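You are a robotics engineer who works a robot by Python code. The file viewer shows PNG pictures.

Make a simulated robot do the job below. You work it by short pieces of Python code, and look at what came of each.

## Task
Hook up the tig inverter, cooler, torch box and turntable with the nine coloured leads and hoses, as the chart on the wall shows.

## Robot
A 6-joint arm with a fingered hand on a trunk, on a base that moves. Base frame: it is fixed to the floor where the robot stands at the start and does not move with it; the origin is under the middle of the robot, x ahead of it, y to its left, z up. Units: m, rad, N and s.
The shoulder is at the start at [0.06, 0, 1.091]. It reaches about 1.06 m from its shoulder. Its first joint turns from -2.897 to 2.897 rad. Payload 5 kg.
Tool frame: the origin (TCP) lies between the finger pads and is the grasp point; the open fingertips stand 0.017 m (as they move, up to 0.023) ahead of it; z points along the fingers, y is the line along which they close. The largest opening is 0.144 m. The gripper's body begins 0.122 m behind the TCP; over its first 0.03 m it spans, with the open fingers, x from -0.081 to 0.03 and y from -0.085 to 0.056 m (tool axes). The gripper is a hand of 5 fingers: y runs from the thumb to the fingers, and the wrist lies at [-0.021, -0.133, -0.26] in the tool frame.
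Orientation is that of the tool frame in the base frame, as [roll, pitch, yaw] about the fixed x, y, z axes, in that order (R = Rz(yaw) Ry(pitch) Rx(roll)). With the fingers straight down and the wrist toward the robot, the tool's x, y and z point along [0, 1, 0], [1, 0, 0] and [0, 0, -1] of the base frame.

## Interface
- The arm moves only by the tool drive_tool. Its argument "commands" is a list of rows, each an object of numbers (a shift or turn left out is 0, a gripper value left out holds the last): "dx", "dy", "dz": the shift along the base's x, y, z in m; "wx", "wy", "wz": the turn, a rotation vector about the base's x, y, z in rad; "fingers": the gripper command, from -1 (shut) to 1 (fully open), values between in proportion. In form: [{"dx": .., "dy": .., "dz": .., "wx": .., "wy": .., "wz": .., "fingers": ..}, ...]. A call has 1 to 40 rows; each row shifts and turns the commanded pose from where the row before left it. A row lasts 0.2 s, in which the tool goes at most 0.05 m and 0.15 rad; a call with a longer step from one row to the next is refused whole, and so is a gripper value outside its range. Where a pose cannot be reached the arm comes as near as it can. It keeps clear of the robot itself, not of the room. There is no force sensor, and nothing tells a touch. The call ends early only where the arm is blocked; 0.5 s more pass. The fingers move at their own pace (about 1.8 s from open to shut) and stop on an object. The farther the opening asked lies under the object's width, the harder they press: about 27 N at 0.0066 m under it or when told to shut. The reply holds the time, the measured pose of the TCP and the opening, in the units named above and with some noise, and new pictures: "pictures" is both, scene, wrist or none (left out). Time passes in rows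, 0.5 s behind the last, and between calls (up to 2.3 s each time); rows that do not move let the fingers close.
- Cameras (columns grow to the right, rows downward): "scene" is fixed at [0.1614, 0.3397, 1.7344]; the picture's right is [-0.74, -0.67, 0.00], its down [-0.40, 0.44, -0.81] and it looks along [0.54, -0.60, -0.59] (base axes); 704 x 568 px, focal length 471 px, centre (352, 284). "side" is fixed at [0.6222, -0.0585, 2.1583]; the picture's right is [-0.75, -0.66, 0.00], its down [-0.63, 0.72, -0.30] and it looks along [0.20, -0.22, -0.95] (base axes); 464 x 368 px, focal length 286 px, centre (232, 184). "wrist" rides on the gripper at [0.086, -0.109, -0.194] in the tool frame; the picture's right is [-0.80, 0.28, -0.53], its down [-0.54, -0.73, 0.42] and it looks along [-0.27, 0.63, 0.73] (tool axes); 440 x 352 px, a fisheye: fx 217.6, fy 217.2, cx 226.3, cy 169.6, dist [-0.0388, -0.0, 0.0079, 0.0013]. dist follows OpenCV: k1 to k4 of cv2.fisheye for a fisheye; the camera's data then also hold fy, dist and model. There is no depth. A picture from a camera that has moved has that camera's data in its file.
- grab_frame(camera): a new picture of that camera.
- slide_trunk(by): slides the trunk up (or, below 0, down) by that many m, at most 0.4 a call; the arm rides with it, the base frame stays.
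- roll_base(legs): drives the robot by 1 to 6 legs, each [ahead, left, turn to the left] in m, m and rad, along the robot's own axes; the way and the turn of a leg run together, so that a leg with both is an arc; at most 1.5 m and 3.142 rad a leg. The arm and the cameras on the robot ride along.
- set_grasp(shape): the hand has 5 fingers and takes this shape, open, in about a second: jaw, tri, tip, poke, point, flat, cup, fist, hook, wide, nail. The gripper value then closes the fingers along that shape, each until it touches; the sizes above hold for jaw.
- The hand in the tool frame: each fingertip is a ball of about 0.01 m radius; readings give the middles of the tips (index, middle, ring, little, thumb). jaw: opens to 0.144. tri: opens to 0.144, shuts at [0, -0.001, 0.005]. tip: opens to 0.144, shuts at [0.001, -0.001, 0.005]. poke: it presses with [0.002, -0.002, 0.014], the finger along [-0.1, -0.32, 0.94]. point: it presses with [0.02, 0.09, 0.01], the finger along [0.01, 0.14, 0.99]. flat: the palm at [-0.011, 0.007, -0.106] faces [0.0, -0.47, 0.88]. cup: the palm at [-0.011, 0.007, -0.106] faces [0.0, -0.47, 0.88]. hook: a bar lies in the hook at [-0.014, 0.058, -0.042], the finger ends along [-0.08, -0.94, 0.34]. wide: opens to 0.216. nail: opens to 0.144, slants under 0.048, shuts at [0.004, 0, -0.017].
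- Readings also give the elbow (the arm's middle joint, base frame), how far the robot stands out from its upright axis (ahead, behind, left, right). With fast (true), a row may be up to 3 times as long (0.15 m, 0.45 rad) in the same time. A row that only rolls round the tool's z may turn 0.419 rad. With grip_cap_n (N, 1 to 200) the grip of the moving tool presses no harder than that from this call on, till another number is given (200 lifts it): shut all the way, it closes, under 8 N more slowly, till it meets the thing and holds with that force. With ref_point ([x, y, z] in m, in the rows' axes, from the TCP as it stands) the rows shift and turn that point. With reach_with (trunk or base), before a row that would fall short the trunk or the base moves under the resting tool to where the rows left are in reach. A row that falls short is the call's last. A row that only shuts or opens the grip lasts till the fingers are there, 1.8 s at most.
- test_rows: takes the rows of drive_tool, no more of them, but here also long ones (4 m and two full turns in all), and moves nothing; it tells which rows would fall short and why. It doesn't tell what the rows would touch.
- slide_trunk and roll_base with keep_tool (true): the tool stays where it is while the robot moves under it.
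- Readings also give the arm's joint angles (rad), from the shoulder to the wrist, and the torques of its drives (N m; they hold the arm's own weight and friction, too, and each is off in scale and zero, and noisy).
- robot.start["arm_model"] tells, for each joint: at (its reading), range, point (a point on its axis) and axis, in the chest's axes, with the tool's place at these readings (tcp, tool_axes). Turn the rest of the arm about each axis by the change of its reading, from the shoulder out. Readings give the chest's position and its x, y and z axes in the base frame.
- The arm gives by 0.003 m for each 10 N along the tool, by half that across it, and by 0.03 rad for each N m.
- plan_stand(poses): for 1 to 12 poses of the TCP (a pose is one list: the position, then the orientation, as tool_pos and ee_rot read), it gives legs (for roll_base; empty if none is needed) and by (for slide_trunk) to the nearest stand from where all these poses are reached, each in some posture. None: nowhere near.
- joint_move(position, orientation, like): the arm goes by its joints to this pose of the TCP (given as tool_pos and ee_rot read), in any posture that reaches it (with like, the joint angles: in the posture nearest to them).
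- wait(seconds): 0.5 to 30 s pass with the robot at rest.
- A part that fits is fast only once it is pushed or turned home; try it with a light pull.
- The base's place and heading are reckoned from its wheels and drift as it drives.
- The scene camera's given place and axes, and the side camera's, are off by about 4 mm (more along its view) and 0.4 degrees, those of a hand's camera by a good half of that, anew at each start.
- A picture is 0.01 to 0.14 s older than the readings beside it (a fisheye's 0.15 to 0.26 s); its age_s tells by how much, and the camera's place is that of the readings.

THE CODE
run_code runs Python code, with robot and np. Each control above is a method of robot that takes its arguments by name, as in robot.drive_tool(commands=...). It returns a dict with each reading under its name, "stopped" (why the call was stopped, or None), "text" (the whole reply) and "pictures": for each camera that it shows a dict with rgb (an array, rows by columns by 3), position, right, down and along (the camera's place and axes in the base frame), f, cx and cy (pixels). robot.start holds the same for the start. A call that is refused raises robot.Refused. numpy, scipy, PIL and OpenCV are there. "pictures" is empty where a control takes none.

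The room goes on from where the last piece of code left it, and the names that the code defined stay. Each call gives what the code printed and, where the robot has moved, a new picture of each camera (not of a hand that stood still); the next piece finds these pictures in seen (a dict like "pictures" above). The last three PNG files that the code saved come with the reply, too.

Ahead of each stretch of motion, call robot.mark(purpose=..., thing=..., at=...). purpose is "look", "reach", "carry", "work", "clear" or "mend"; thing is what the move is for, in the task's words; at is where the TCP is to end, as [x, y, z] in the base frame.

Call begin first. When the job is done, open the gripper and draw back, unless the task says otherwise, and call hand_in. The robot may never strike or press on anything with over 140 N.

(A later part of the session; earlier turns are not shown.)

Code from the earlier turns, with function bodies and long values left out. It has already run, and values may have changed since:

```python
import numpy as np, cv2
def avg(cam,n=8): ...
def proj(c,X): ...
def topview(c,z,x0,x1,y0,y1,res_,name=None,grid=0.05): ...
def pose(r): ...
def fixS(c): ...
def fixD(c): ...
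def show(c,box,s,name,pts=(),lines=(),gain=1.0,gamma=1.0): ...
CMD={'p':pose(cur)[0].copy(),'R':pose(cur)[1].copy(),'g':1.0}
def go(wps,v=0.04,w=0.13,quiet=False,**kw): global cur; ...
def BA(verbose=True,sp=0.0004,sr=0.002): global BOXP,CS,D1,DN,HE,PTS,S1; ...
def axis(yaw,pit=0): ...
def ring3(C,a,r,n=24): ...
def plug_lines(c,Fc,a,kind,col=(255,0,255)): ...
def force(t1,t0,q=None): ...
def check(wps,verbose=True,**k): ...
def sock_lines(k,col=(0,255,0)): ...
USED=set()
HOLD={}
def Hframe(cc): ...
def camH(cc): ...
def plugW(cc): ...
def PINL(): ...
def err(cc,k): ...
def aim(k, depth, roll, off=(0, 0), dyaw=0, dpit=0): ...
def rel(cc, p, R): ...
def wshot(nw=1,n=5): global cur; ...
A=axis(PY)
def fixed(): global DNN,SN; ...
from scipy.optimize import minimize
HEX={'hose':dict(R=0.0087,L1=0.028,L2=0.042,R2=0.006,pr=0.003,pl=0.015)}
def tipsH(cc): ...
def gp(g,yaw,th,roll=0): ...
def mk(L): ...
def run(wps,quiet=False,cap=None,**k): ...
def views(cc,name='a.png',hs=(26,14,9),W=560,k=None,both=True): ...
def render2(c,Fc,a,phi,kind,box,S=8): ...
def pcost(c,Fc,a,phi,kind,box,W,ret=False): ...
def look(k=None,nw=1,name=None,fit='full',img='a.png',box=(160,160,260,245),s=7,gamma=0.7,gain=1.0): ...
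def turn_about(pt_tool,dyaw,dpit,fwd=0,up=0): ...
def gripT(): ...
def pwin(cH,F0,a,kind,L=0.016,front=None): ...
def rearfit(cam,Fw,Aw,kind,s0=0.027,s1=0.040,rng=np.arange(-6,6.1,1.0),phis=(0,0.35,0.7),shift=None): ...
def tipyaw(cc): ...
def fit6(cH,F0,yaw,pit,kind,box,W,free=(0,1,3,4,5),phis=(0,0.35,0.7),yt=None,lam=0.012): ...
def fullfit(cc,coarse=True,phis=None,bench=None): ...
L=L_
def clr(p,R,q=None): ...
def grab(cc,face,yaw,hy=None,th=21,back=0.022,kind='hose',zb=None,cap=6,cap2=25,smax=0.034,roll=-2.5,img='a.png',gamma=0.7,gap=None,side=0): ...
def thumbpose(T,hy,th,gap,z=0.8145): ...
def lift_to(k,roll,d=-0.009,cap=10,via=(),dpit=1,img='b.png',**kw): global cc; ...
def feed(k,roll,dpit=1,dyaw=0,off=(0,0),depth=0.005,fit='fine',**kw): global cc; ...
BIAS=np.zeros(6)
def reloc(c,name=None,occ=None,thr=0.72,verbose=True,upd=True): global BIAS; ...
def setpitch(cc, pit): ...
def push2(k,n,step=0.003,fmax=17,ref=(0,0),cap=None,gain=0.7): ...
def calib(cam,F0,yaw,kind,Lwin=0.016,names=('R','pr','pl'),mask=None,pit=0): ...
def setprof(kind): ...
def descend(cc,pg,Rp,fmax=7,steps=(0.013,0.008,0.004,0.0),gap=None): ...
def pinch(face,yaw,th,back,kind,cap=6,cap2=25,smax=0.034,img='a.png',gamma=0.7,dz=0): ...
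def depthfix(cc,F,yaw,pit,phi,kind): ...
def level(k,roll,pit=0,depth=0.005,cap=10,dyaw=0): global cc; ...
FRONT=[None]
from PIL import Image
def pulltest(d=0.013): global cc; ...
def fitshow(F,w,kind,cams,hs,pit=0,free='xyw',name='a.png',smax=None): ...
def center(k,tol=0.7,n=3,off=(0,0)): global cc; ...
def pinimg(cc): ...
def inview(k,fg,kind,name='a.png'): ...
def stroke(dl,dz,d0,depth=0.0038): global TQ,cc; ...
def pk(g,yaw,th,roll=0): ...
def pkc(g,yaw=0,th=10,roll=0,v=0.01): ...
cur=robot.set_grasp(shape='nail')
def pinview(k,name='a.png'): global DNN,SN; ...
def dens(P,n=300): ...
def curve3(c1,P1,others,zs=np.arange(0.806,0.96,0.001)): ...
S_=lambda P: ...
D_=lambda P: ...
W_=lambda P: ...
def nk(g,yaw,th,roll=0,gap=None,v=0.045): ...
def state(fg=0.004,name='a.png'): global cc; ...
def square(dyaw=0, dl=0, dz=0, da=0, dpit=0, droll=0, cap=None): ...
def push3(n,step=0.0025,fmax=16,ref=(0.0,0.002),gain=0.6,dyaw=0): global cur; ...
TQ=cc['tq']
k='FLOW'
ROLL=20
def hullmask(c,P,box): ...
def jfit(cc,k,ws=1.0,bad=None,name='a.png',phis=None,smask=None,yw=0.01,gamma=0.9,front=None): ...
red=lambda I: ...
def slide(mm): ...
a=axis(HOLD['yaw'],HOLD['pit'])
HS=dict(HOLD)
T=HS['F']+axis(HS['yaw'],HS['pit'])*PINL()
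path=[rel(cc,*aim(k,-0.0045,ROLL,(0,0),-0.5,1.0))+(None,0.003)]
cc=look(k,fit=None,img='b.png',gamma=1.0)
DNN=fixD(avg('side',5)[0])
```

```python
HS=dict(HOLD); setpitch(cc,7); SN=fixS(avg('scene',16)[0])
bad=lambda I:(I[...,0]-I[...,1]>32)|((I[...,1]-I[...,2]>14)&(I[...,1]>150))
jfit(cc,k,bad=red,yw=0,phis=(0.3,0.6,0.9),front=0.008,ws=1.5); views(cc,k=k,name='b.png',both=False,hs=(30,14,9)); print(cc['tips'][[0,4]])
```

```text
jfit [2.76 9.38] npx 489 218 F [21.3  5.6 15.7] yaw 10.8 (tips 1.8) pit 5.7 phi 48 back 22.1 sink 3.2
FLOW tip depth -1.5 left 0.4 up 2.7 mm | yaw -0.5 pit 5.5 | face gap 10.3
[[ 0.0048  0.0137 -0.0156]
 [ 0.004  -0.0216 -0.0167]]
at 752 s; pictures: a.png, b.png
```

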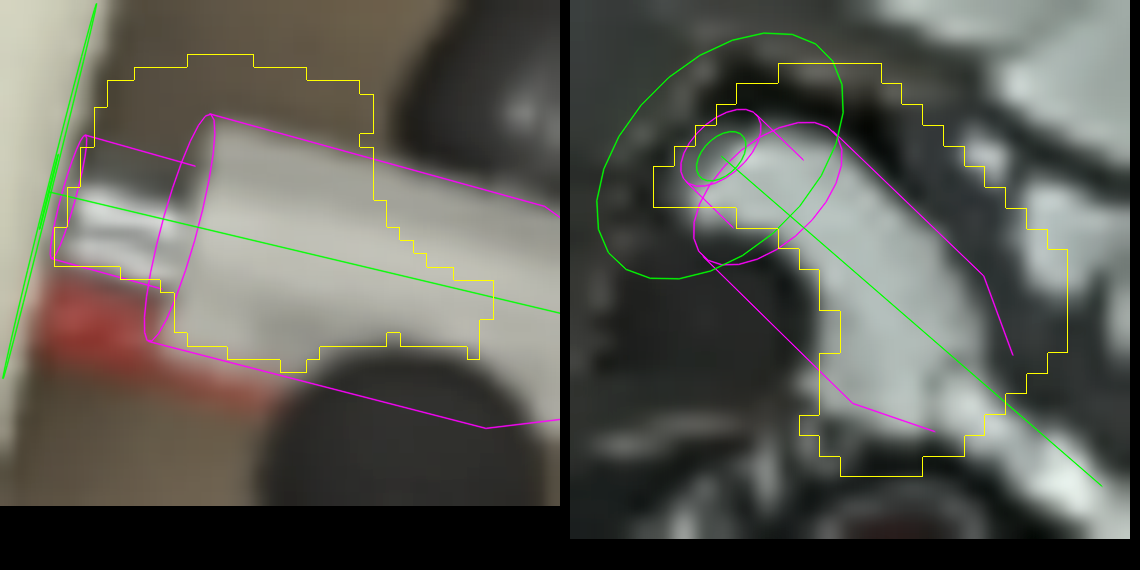

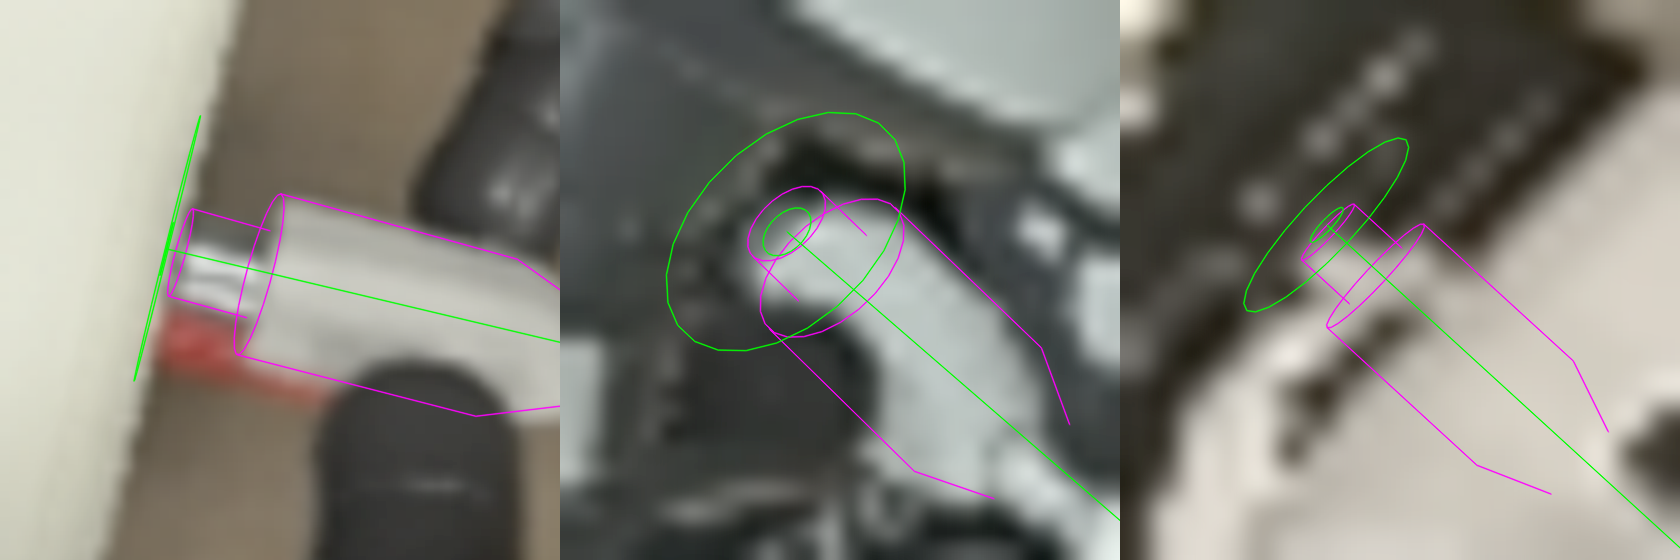

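```python
X=PTS[k]-A*0.03; print([ (proj(SN,X+d*0.001)-proj(SN,X)).round(3) for d in (A,L,np.array([0,0,1.]))],[ (proj(cc,X+d*0.001)-proj(cc,X)).round(3) for d in (A,L,np.array([0,0,1.]))])
def cover_(c,Fc,a,phi,kind,box,sg=0.65):
    lb=render2(c,Fc,a,phi,kind,box); M=((lb>0)&(lb<14)).astype(np.float32); M=cv2.resize(M,(box[2]-box[0],box[3]-box[1]),interpolation=cv2.INTER_AREA); return cv2.GaussianBlur(M,(5,5),sg)
def sfit(cc,k,feat,lo,hi,bad=None,ws=25,name='a.png',phis=None,front=None,yw=0.0,wf=True,dS=(0,0),gamma=0.9,prior=None):
    kind=HOLD['kind']; h=HEX[kind]; Fw,Aw=plugW(cc); S=dict(SN); S['cx']=S['cx']+dS[0]; S['cy']=S['cy']+dS[1]
    cH=camH(cc); FRONT[0]=front; box,W=pwin(cH,HOLD['F'],axis(HOLD['yaw'],HOLD['pit']),kind,L=0.02); FRONT[0]=None
    if bad is not None: W&=cv2.dilate(bad(cc['rgb'][box[1]:box[3],box[0]:box[2]].astype(float)).astype(np.uint8),np.ones((2,2),np.uint8))==0
    P=np.vstack([ring3(Fw+Aw*s,Aw,h['R']+0.0055) for s in (0.002,-h['L2'])]); uv=proj(S,P); bs=np.r_[np.floor(uv.min(0))-3,np.ceil(uv.max(0))+3].astype(int)
    Ws=hullmask(S,P,bs)>0; T=cc['tp']+cc['tips'][[0,4]]@cc['tR'].T; yy,xx=np.mgrid[bs[1]:bs[3],bs[0]:bs[2]]+0.5
    def cut(X,r): u=proj(S,X); return np.hypot(xx-u[0],yy-u[1])>r*S['f']/((X-S['position'])@S['along'])
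    for s in np.linspace(0,1,12): Ws&=cut(T[1]+s*(cc['tR']@[0,-0.035,-0.02]),0.0125)&cut(Fw-Aw*(h['L2']-0.001+s*0.02),0.0065)
    I=feat(S['rgb'][bs[1]:bs[3],bs[0]:bs[2]].astype(float)); J=np.clip((I-lo)/(hi-lo),0,1)
    P0,RH=Hframe(cc); yt=tipyaw(cc); mid=0.5
    def un(x): return HOLD['F']+x[:3]*1e-3,HOLD['yaw']+2*x[3],HOLD['pit']+3*x[4],x[5]*0.3
    def cost(x,ph0,parts=False):
        F,w,p,ph=un(x); a=axis(w,p); c1=pcost(cH,F,a,ph0+ph,kind,box,W)
        Aw=RH@a; u=np.cross([0,0,1.],a); u/=np.linalg.norm(u); u=RH@u; u2=np.cross([0,0,1.],Aw); u2/=np.linalg.norm(u2); dr=np.arctan2(np.cross(u2,u)@Aw,u2@u)
        M=cover_(S,P0+RH@F,Aw,ph0+ph+dr,kind,tuple(bs)); r=(np.clip((M-0.15)/0.75,0,1)-J)[Ws]; c2=np.mean(np.sqrt(r*r+0.01)-0.1)
        return (c1,c2,M) if parts else c1+ws*c2+yw*(w-yt)**2
    res=[]
    for ph0 in phis or (HOLD['phi'],):
        x=np.zeros(6)
        for sc in (1.2,0.7,0.4): x=minimize(cost,x,args=(ph0,),method='Nelder-Mead',options=dict(initial_simplex=x+np.vstack([np.zeros(6),sc*np.eye(6)]),xatol=0.03,fatol=0.002)).x
        res.append((cost(x,ph0),x,ph0))
    c_,x,ph0=min(res,key=lambda r:r[0]); c1,c2,M=cost(x,ph0,True); F,w,p,ph=un(x); a=axis(w,p); Tm=tipsH(cc).mean(0); back=(F-Tm)@a
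    HOLD.update(F=F,yaw=w,pit=p,phi=(ph0+ph)%(np.pi/3),back=back)
    print('sfit %.2f %.3f'%(c1,c2),'F',(F*1e3).round(1),'yaw %.1f (tips %.1f) pit %.1f phi %.0f back %.1f sink %.1f'%(w,yt,p,np.degrees(HOLD['phi']),back*1e3,(Tm-F+a*back)[2]*1e3),'I',np.percentile(I[Ws],[10,30,70,90]).round()); err(cc,k)
    Fw,Aw=plugW(cc); ims=[]
    for cam,b,Mk in ((cc,box,W),(S,bs,Ws)):
        s=560/max(b[2]-b[0],b[3]-b[1]); im=show(cam,b,s,None,lines=plug_lines(cam,Fw,Aw,kind)+sock_lines(k),gamma=gamma); Mm=cv2.resize(Mk.astype(np.uint8),im.shape[1::-1],interpolation=cv2.INTER_NEAREST)
        cv2.drawContours(im,cv2.findContours(Mm,cv2.RETR_LIST,cv2.CHAIN_APPROX_NONE)[0],-1,(255,255,0),1); o=np.zeros((570,570,3),np.uint8); o[:im.shape[0],:im.shape[1]]=im; ims.append(o)
    D=np.uint8(np.dstack([J,np.clip((M-0.15)/0.75,0,1),Ws*0.4])*255); D=cv2.resize(D,im.shape[1::-1],interpolation=cv2.INTER_NEAREST); o=np.zeros((570,570,3),np.uint8); o[:D.shape[0],:D.shape[1]]=D; ims.append(o)
    Image.fromarray(np.hstack(ims)).save(name)
lum=lambda I:I.mean(2)
sfit(cc,k,lum,70,175,bad=red,phis=(0.5,0.85),front=0.008)
```

```text
[array([-0.261, -0.226]), array([-0.388,  0.261]), array([-0.091, -0.307])] [array([-0.931, -0.224]), array([-0.206,  0.927]), array([ 0.164, -0.091])]
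sfit 3.33 0.064 F [21.5  5.6 15.6] yaw 8.6 (tips 1.8) pit 6.7 phi 50 back 22.3 sink 3.7 I [ 25.  46. 156. 177.]
FLOW tip depth -1.3 left -0.0 up 2.6 mm | yaw -2.9 pit 5.7 | face gap 10.1
at 752 s; pictures: a.png
```

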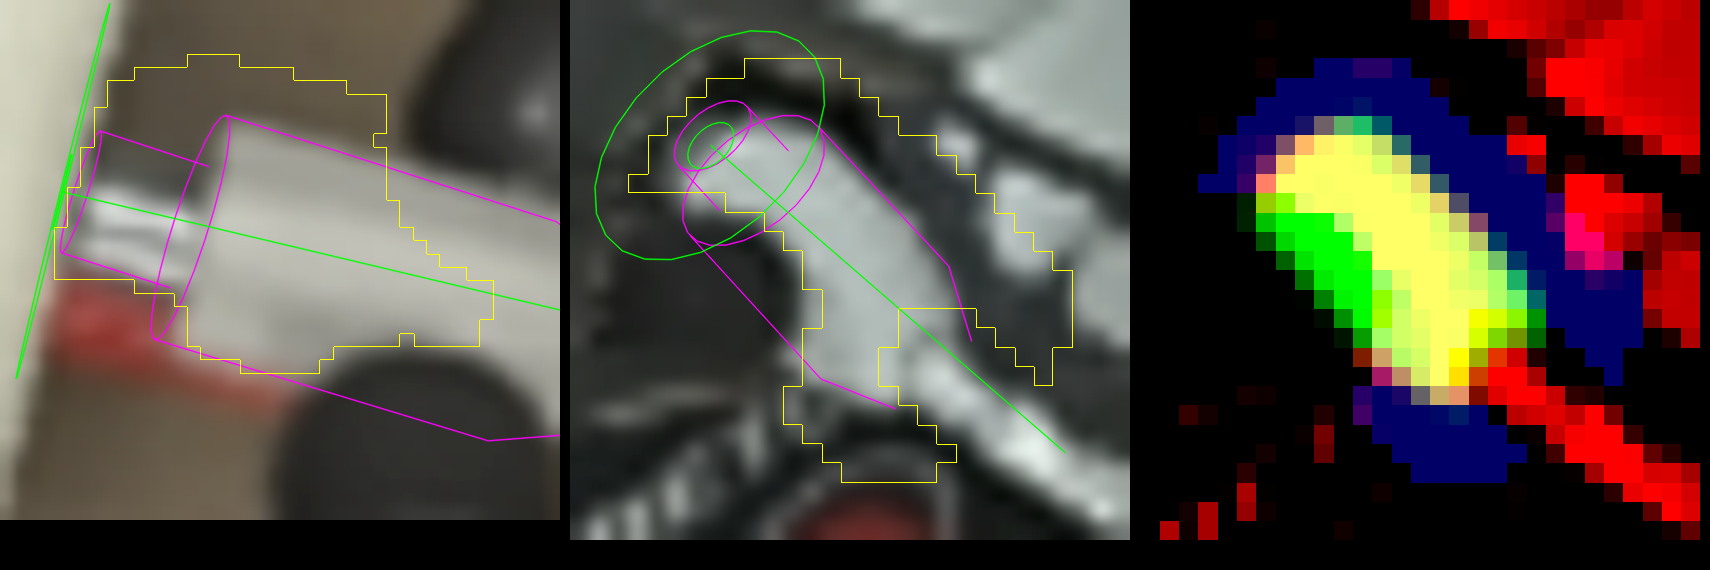

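```python
ims=[]
for kk,kind in (('SUPPLY','hose'),('COLD','hose'),('WARM','hose'),('PUMP','signal')):
    u=proj(cc,PTS[kk]-A*0.025); h=20; ims.append(show(cc,(u[0]-h,u[1]-h,u[0]+h,u[1]+h),11,None,lines=plug_lines(cc,PTS[kk],A,kind)+[([PTS[kk],PTS[kk]-A*0.06],(0,255,0))],gamma=0.8)[:430,:430])
im2=[]
for kk,kind in (('SUPPLY','hose'),('RETURN','hose'),('WARM','hose'),('PUMP','signal')):
    u=proj(SN,PTS[kk]-A*0.02); h=13; im2.append(show(SN,(u[0]-h,u[1]-h,u[0]+h,u[1]+h),17,None,lines=plug_lines(SN,PTS[kk],A,kind)+sock_lines(kk),gamma=0.8)[:430,:430])
Image.fromarray(np.vstack([np.hstack(ims),np.hstack(im2)])).save('a.png')
```

```text
at 752 s; pictures: a.png
```

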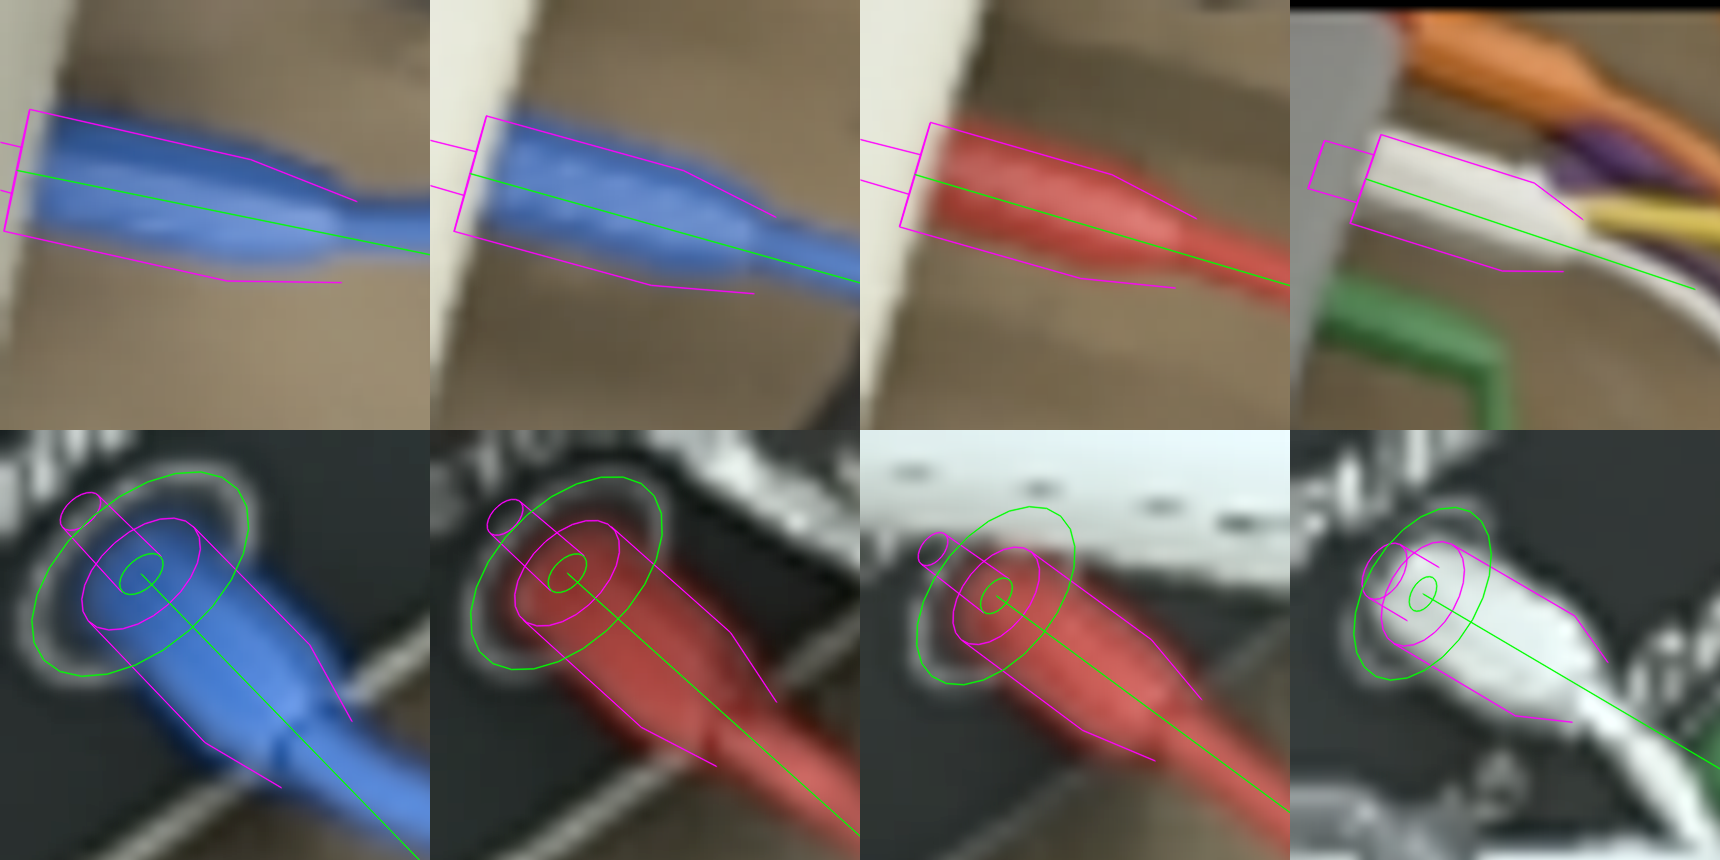

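```python
def shiftcc(d):
    global cc,BIAS
    d=np.array(d); cc=dict(cc); cc['tp']=cc['tp']+d; cc['position']=cc['position']+d; BIAS=BIAS+np.r_[d,0,0,0]
shiftcc([0,0.0014,0]); HOLD.update(HS); setpitch(cc,4)
sfit(cc,k,lum,70,175,bad=red,phis=(0.5,0.85),front=0.008)
```

```text
sfit 2.63 0.063 F [21.1  5.6 15.8] yaw 7.7 (tips 1.8) pit 2.9 phi 47 back 22.2 sink 2.0 I [ 26.  46. 155. 176.]
FLOW tip depth -1.7 left 1.5 up 2.2 mm | yaw -2.5 pit 1.8 | face gap 10.4
at 752 s; pictures: a.png
```

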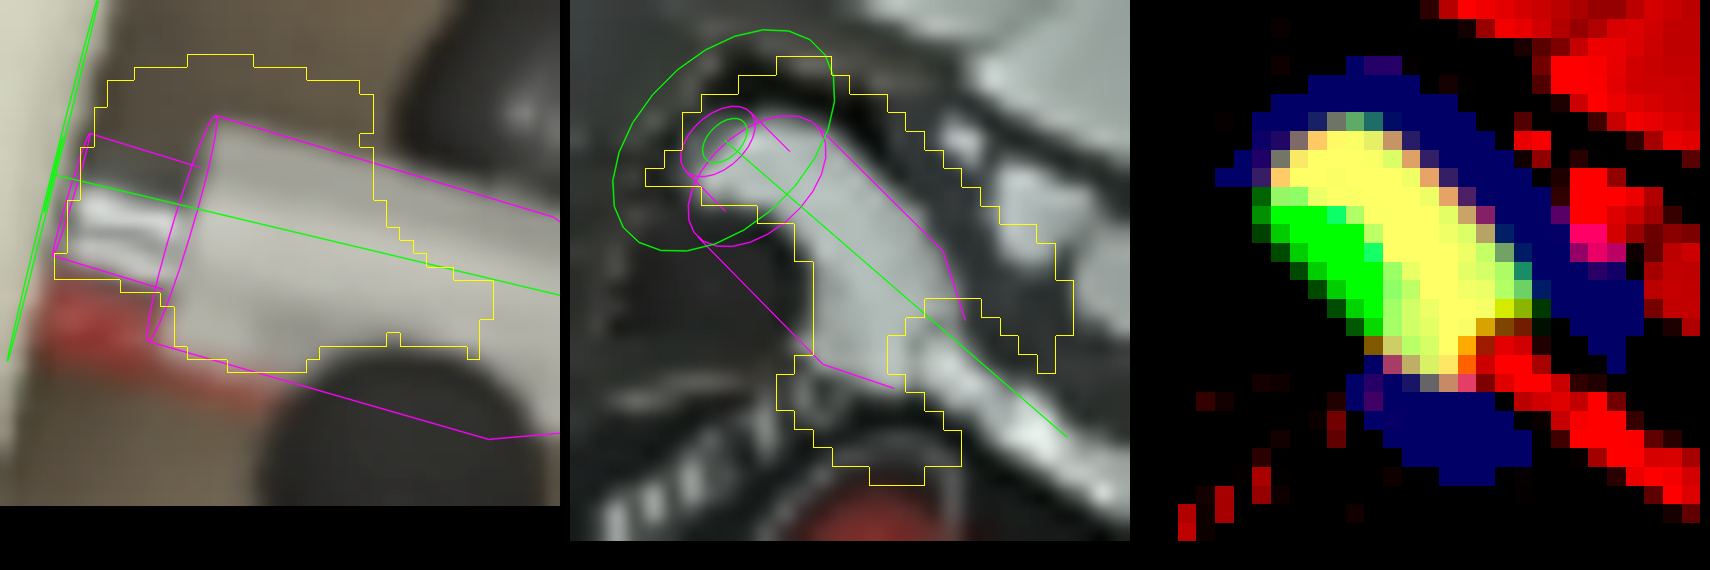

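```python
def now():
    p,R=pose(cur); d=dict(cc); d['tp']=p+(cc['tp']-cc['tp0']); d['tR']=R; return err(d,k)
go([(CMD['p']-L*0.0008+[0,0,-0.0016]-A*0.0005,None,None)],quiet=True); e=now()
stroke(-np.clip(e[1]*1e-3-0.0005,-0.001,0.001)*0.7,-np.clip(e[2]*1e-3-0.0005,-0.001,0.001)*0.7,e[0]*1e-3,0.0035)
```

```text
FLOW tip depth -1.6 left 1.2 up 1.3 mm | yaw -2.5 pit 1.8 | face gap 10.4
rings 0 corr [0.3 1.2 0.2] gap 0.0091 FLOW tip depth 0.6 left 1.3 up 0.8 mm | yaw -2.6 pit 1.8 | face gap 8.2
[-0.2  0.6 -0. ]
at 754 s; pictures: scene, wrist, side, a.png
```

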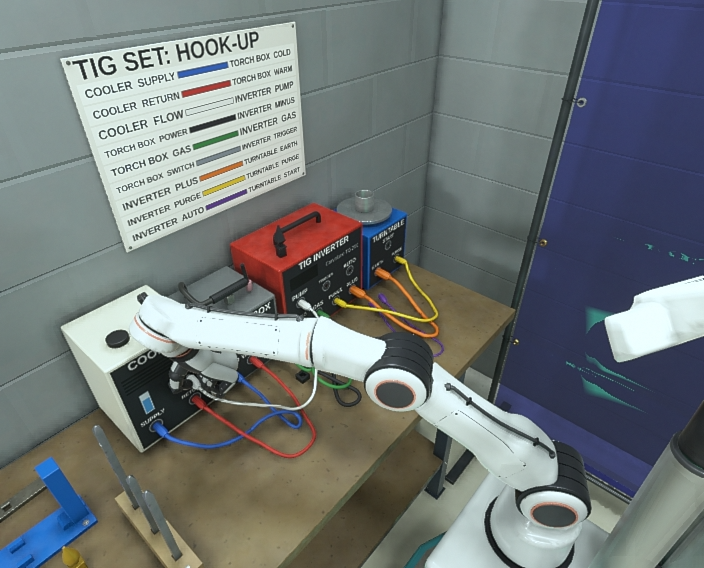

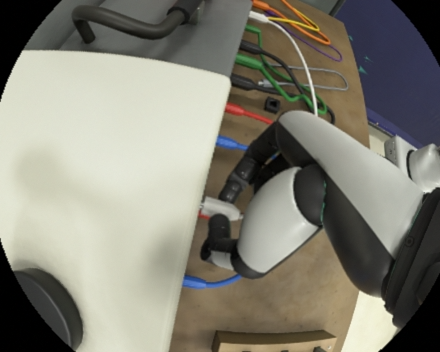

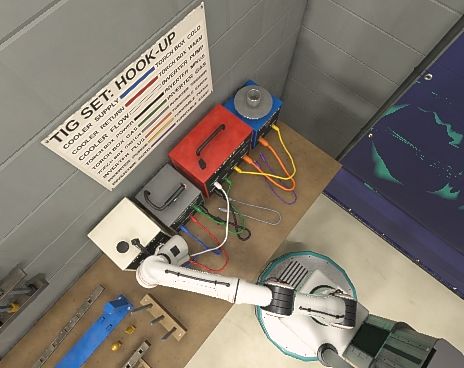

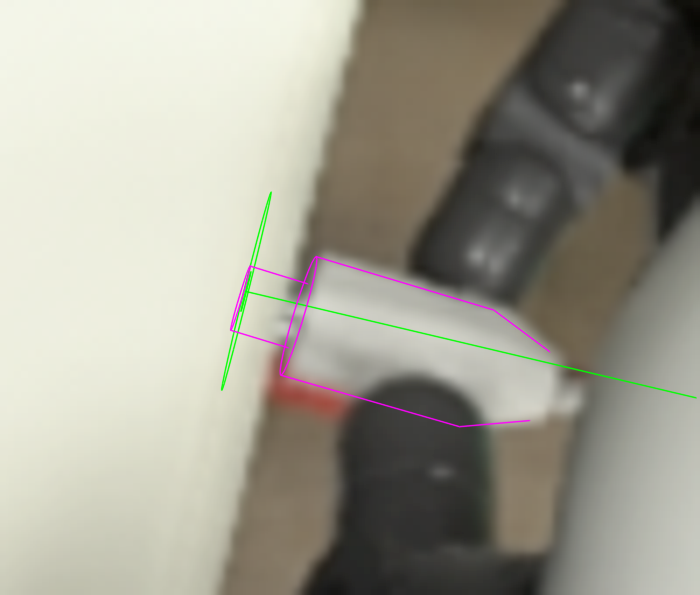

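```python
def refof(cc):
    Fw,Aw=plugW(cc); G=Fw-Aw*HOLD['back']-PTS[k]; T=(cc['tp']+cc['tips'][[0,4]]@cc['tR'].T).mean(0)-PTS[k]; r=np.array([(T-G)@L,(T-G)[2]]); print('ref',(r*1e3).round(1),'now',np.round([T@L*1e3,T[2]*1e3],1)); return r
REF=refof(cc); push3(2,step=0.0025,ref=REF+[0.0007,0],fmax=7); state(0.005); print(cc['tips'][[0,4]])
```

```text
ref [0.6 2.3] now [3.2 2.1]
[-1.8  0.3 -0.4] tips depth [-28.7 -24.8] mid l,z [1.5 3.1] toolx [0.0048 0.0038] gap 0.0094
[-6.1 -0.8  0.3] tips depth [-27.4 -24.3] mid l,z [1.3 0.9] toolx [0.0048 0.003 ] gap 0.0094
force [-5.4 -0.4  0.1] gap 0.0094 [[-0.0272, -0.0149, -0.0053], [-0.0246, 0.016, 0.0074]] [0.2 2.4 1.1]
[[ 0.0048  0.0137 -0.0156]
 [ 0.003  -0.0197 -0.0176]]
at 757 s; pictures: scene, wrist, side, a.png
```

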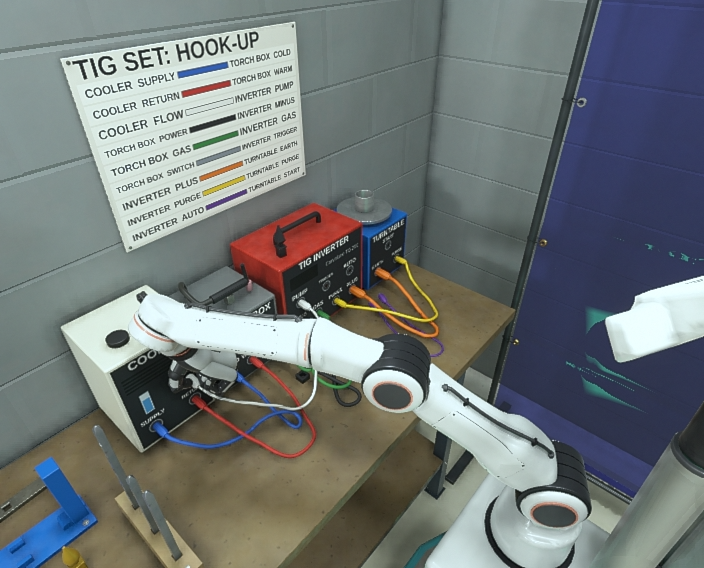

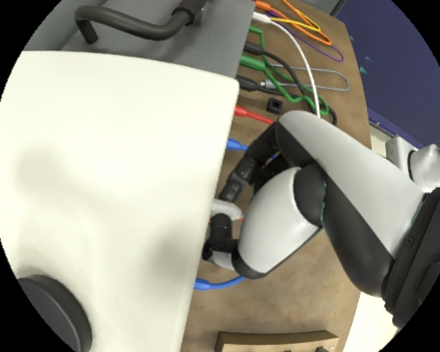

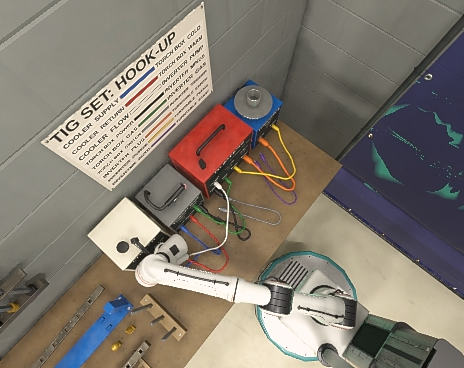

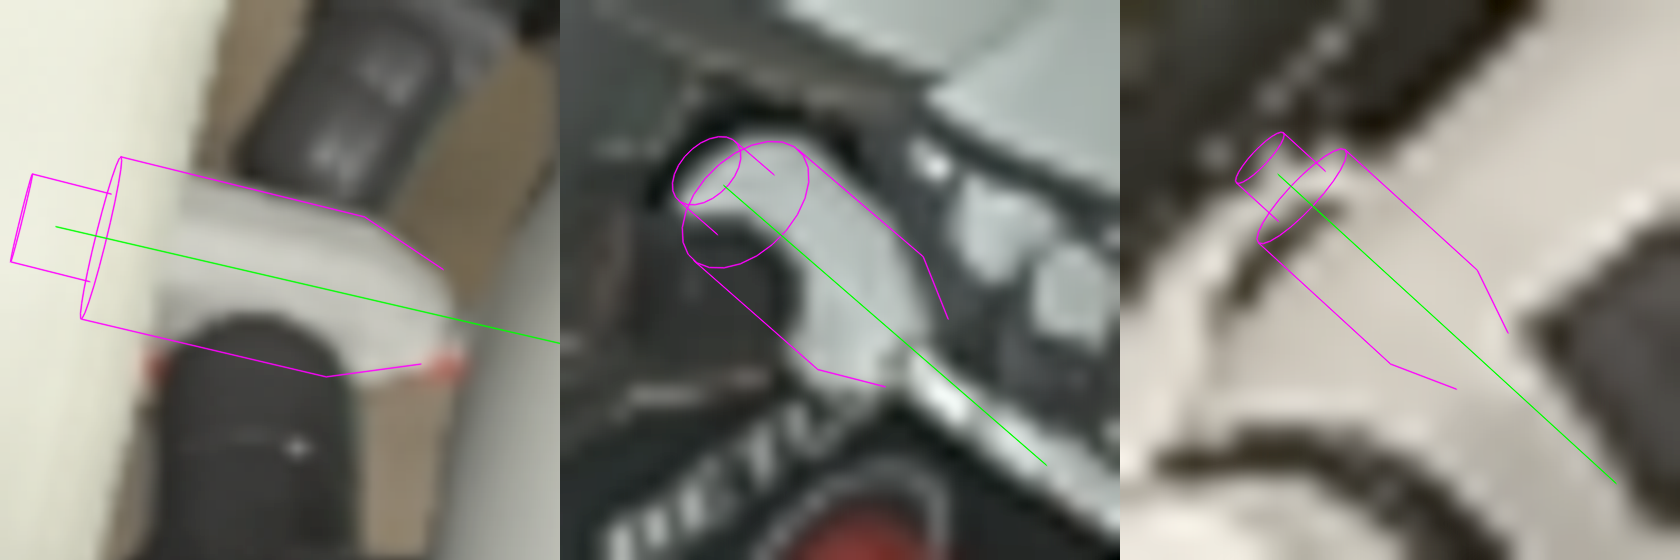

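```python
square(dz=0.002,da=0.0015,cap=20); print(force(cur['joint torques'],TQ))
push3(4,step=0.0025,ref=(0.0008,0.0035),fmax=13); state(0.0); print(cc['tips'][[0,4]])
```

```text
[-7.3  0.2 -1.4]
[-12.4  -0.1  -1.5] tips depth [-25.  -23.3] mid l,z [1.7 3.5] toolx [0.0048 0.0016] gap 0.0094
[-13.4  -0.2  -1.4] tips depth [-23.8 -22.9] mid l,z [1.4 3.1] toolx [0.0048 0.0011] gap 0.0094
force [-13.3  -0.8  -1.7] gap 0.0094 [[-0.0228, -0.0143, -0.0035], [-0.0225, 0.0157, 0.0097]] [-2.6  3.7  0.4]
[[ 0.0048  0.0137 -0.0156]
 [ 0.0011 -0.0187 -0.019 ]]
at 760 s; pictures: scene, wrist, side, a.png
```

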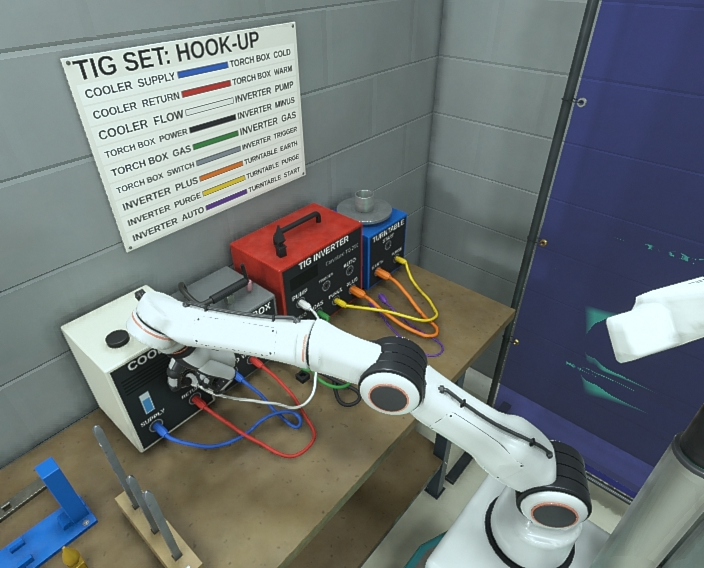

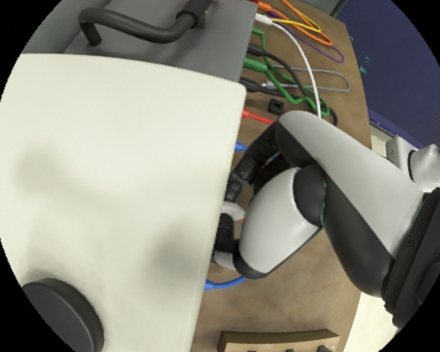

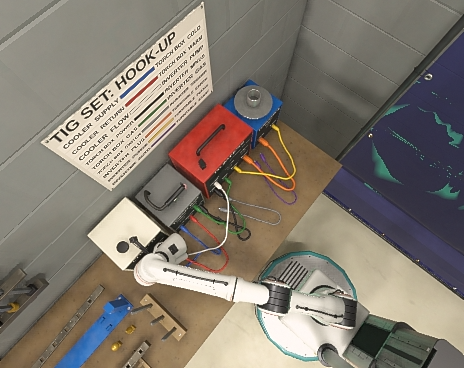

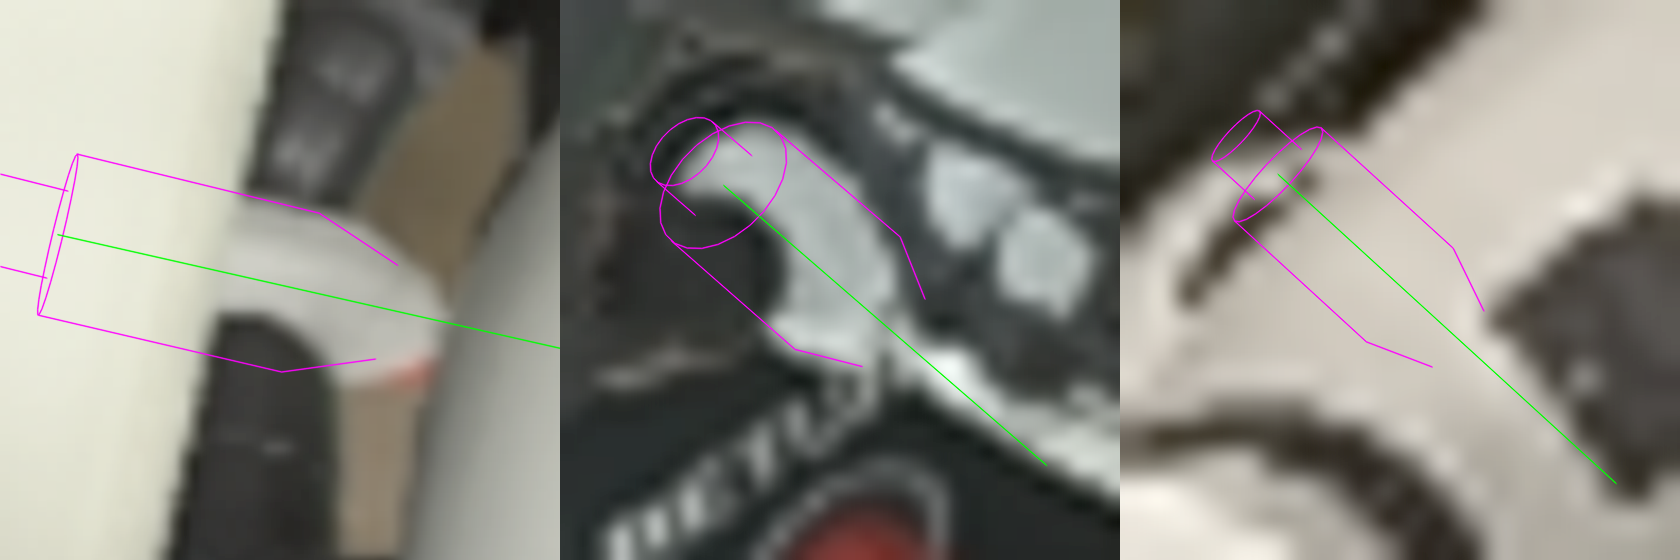

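```python
square(dz=-0.0022,dl=-0.0008,da=0.0003); state(0.0); print(cc['tips'][[0,4]])
```

```text
force [-8.8  2.6  1.3] gap 0.0093 [[-0.0204, -0.0148, -0.0038], [-0.0195, 0.0162, 0.0093]] [0.4 3.3 2.2]
[[ 0.0048  0.0137 -0.0156]
 [ 0.0015 -0.0196 -0.0184]]
at 761 s; pictures: scene, wrist, side, a.png
```

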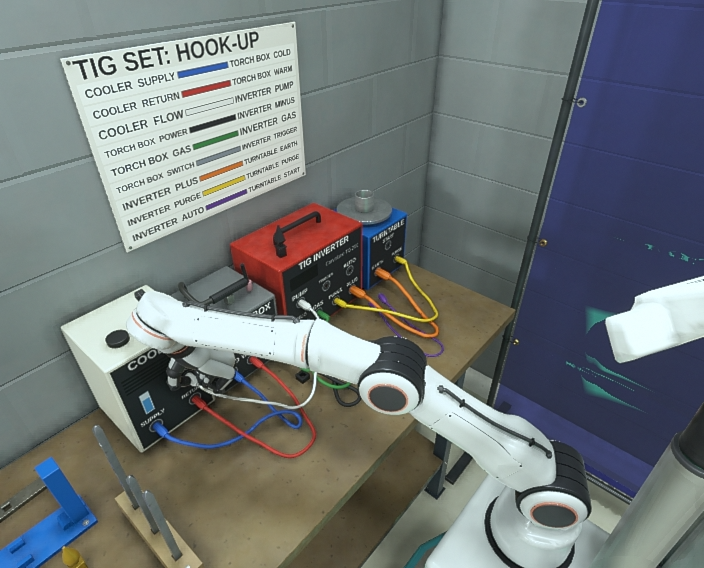

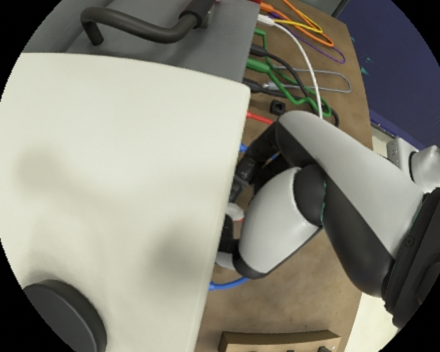

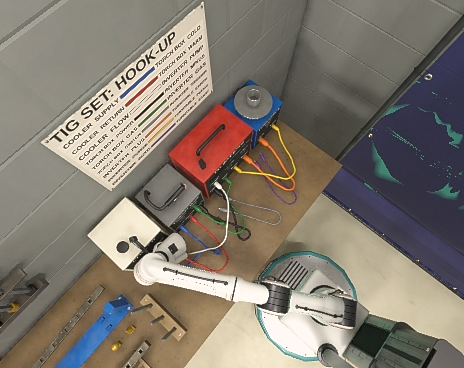

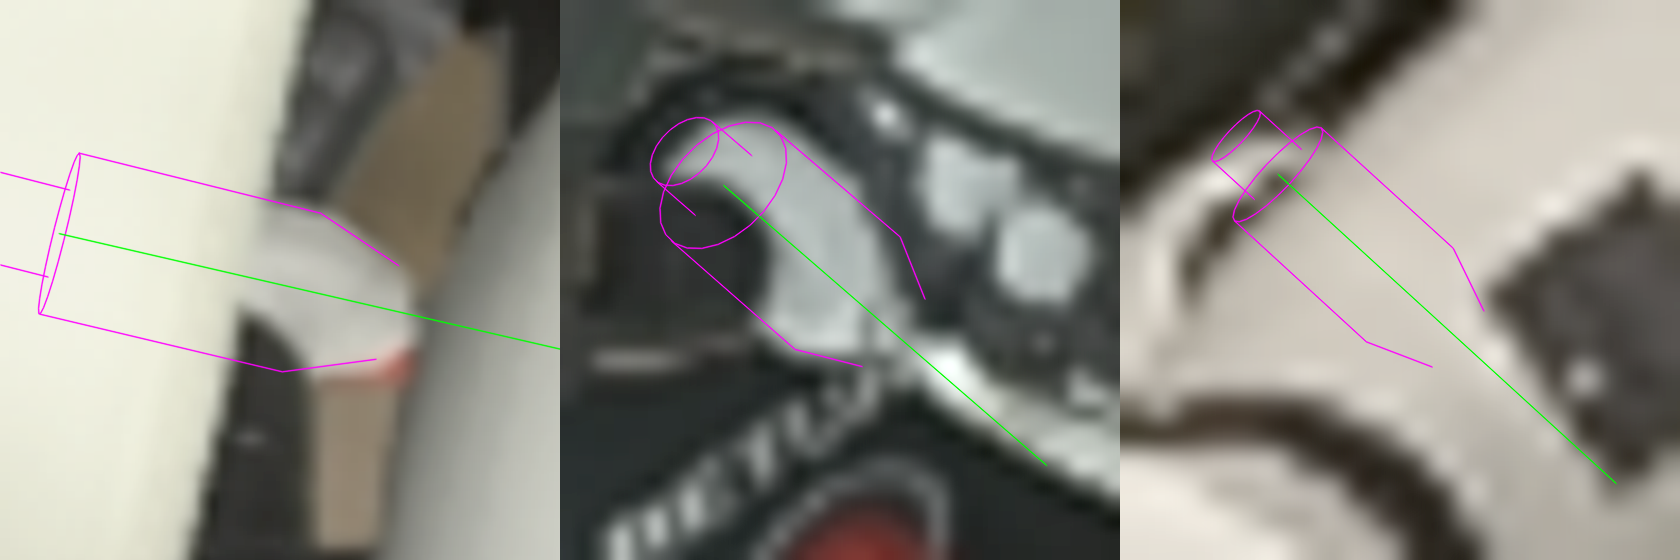

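```python
def lightpull(first=0.005,fstop=3.0,n=4):
    for i in range(n):
        square(da=-(first if i==0 else 0.0015)); f=force(cur['joint torques'],TQ); p,R=pose(cur); T=p+BIAS[:3]/0.85+np.array(cur['fingertips'])[[0,4]]@R.T-PTS[k]; print(f,(T@A*1e3).round(1))
        if f[0]>fstop: break
    state(0.0)
lightpull()
```

```text
[3.9 5.1 1.2] [-22.7 -18.4]
force [3.8 4.8 1.1] gap 0.0091 [[-0.0225, -0.0141, -0.0042], [-0.0188, 0.0168, 0.0095]] [2.7 2.7 1.3]
at 762 s; pictures: scene, wrist, side, a.png
```

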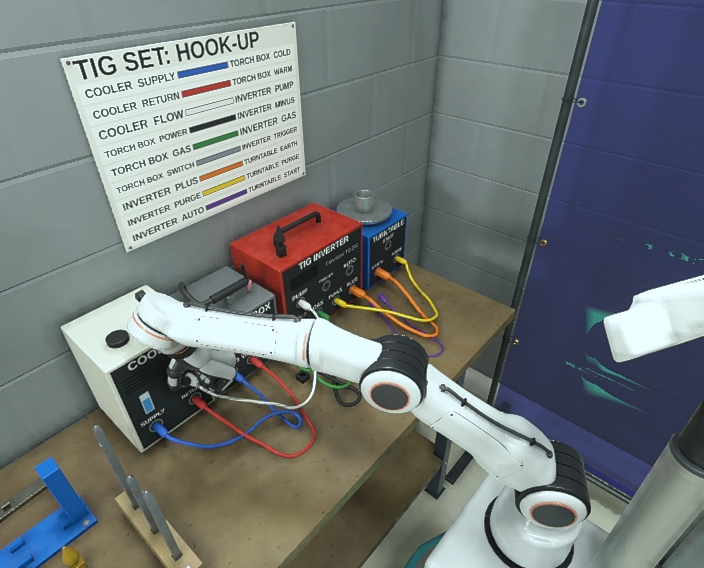

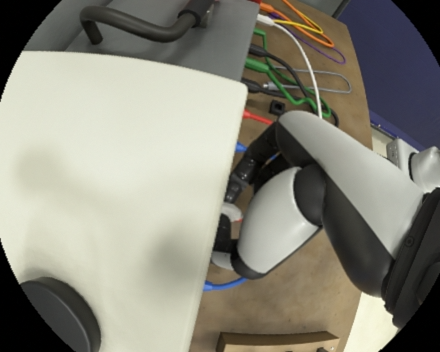

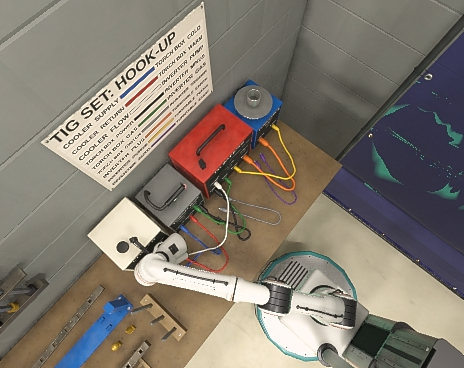

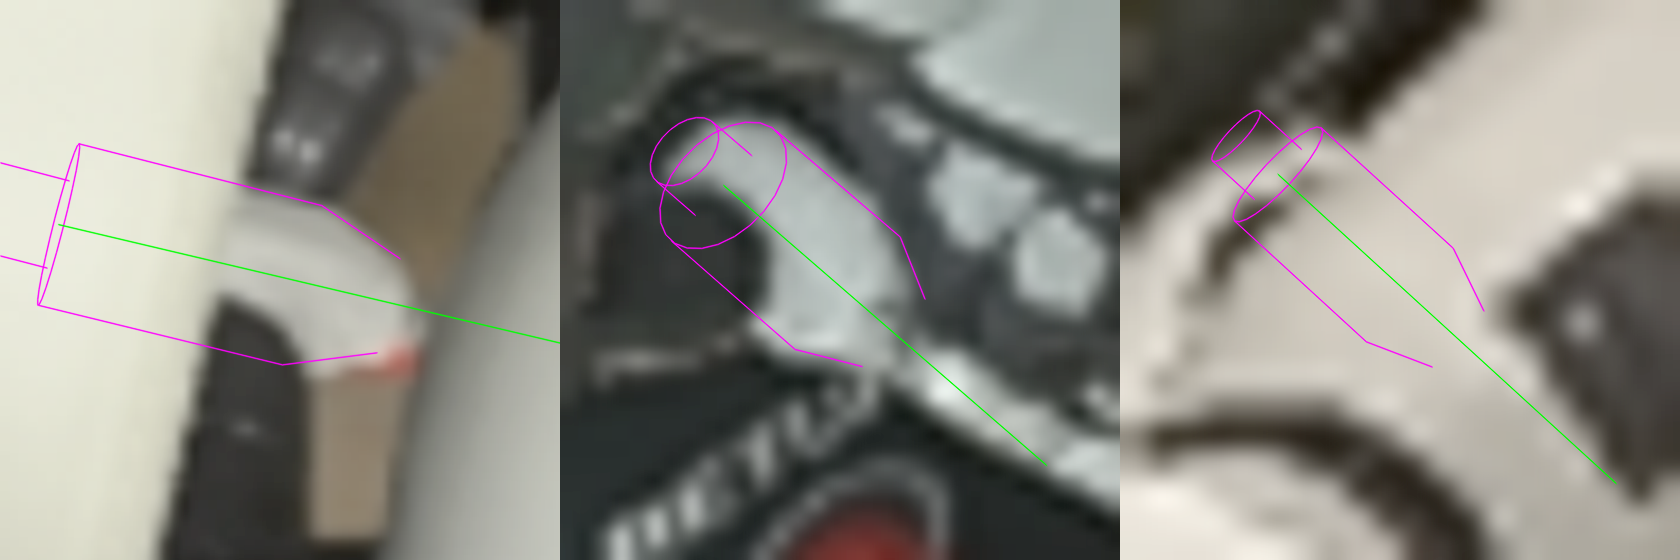

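```python
pt=CMD['p']-CMD['R'][:,2]*0.04-A*0.012
robot.mark(purpose='clear',thing='white plug in FLOW',at=pt.tolist())
go([(CMD['p']+A*0.002,None,0.028)],quiet=True); USED.add('FLOW')
g=[0.652,-0.374,0.819]
robot.mark(purpose='reach',thing='grey lead, its loop',at=gp(g,15,-4,0)[0].tolist())
path=[(pt,None,0.03,0.025),nk([0.81,-0.04,1.0],0,10,12),nk([0.69,-0.29,0.94],10,0,3,0.003),nk([0.654,-0.37,0.86],15,-4,0,v=0.04),nk(g,15,-4,0,v=0.018)]
run(path,up=1,down=1.5,sm=0.02)
c=wshot(); cc=reloc(c); T=cc['tp']+c['tips'][[0,4]]@cc['tR'].T; print(T.round(4),c['gap'])
fixed(); show(c,(0,0,440,352),3,'b.png',gamma=0.8); topview(DNN,0.8065,0.5,0.98,-0.6,0.2,0.0006,'a.png');
```

```text
rows 18 ikerr 0.0000 jump 0.15 marg 0.31 qend [ 0.04  0.03  2.26 -1.13  1.06  1.53] clear {'thumb-cool': 25}
t767.2 tcp [ 0.6492 -0.3744  0.8034] err mm [1.2 0.7 1.3] rot [ 0.4 -0.1 -0.2] gap 0.003 q [ 0.04  0.04  2.25 -1.13  1.06  1.53]
reloc [0.3 1.2 0.2 0.  0.  0. ] 
[[ 0.6586 -0.3832  0.8188]
 [ 0.6493 -0.3605  0.8199]] 0.003
at 768 s; pictures: scene, wrist, side, b.png, a.png
```

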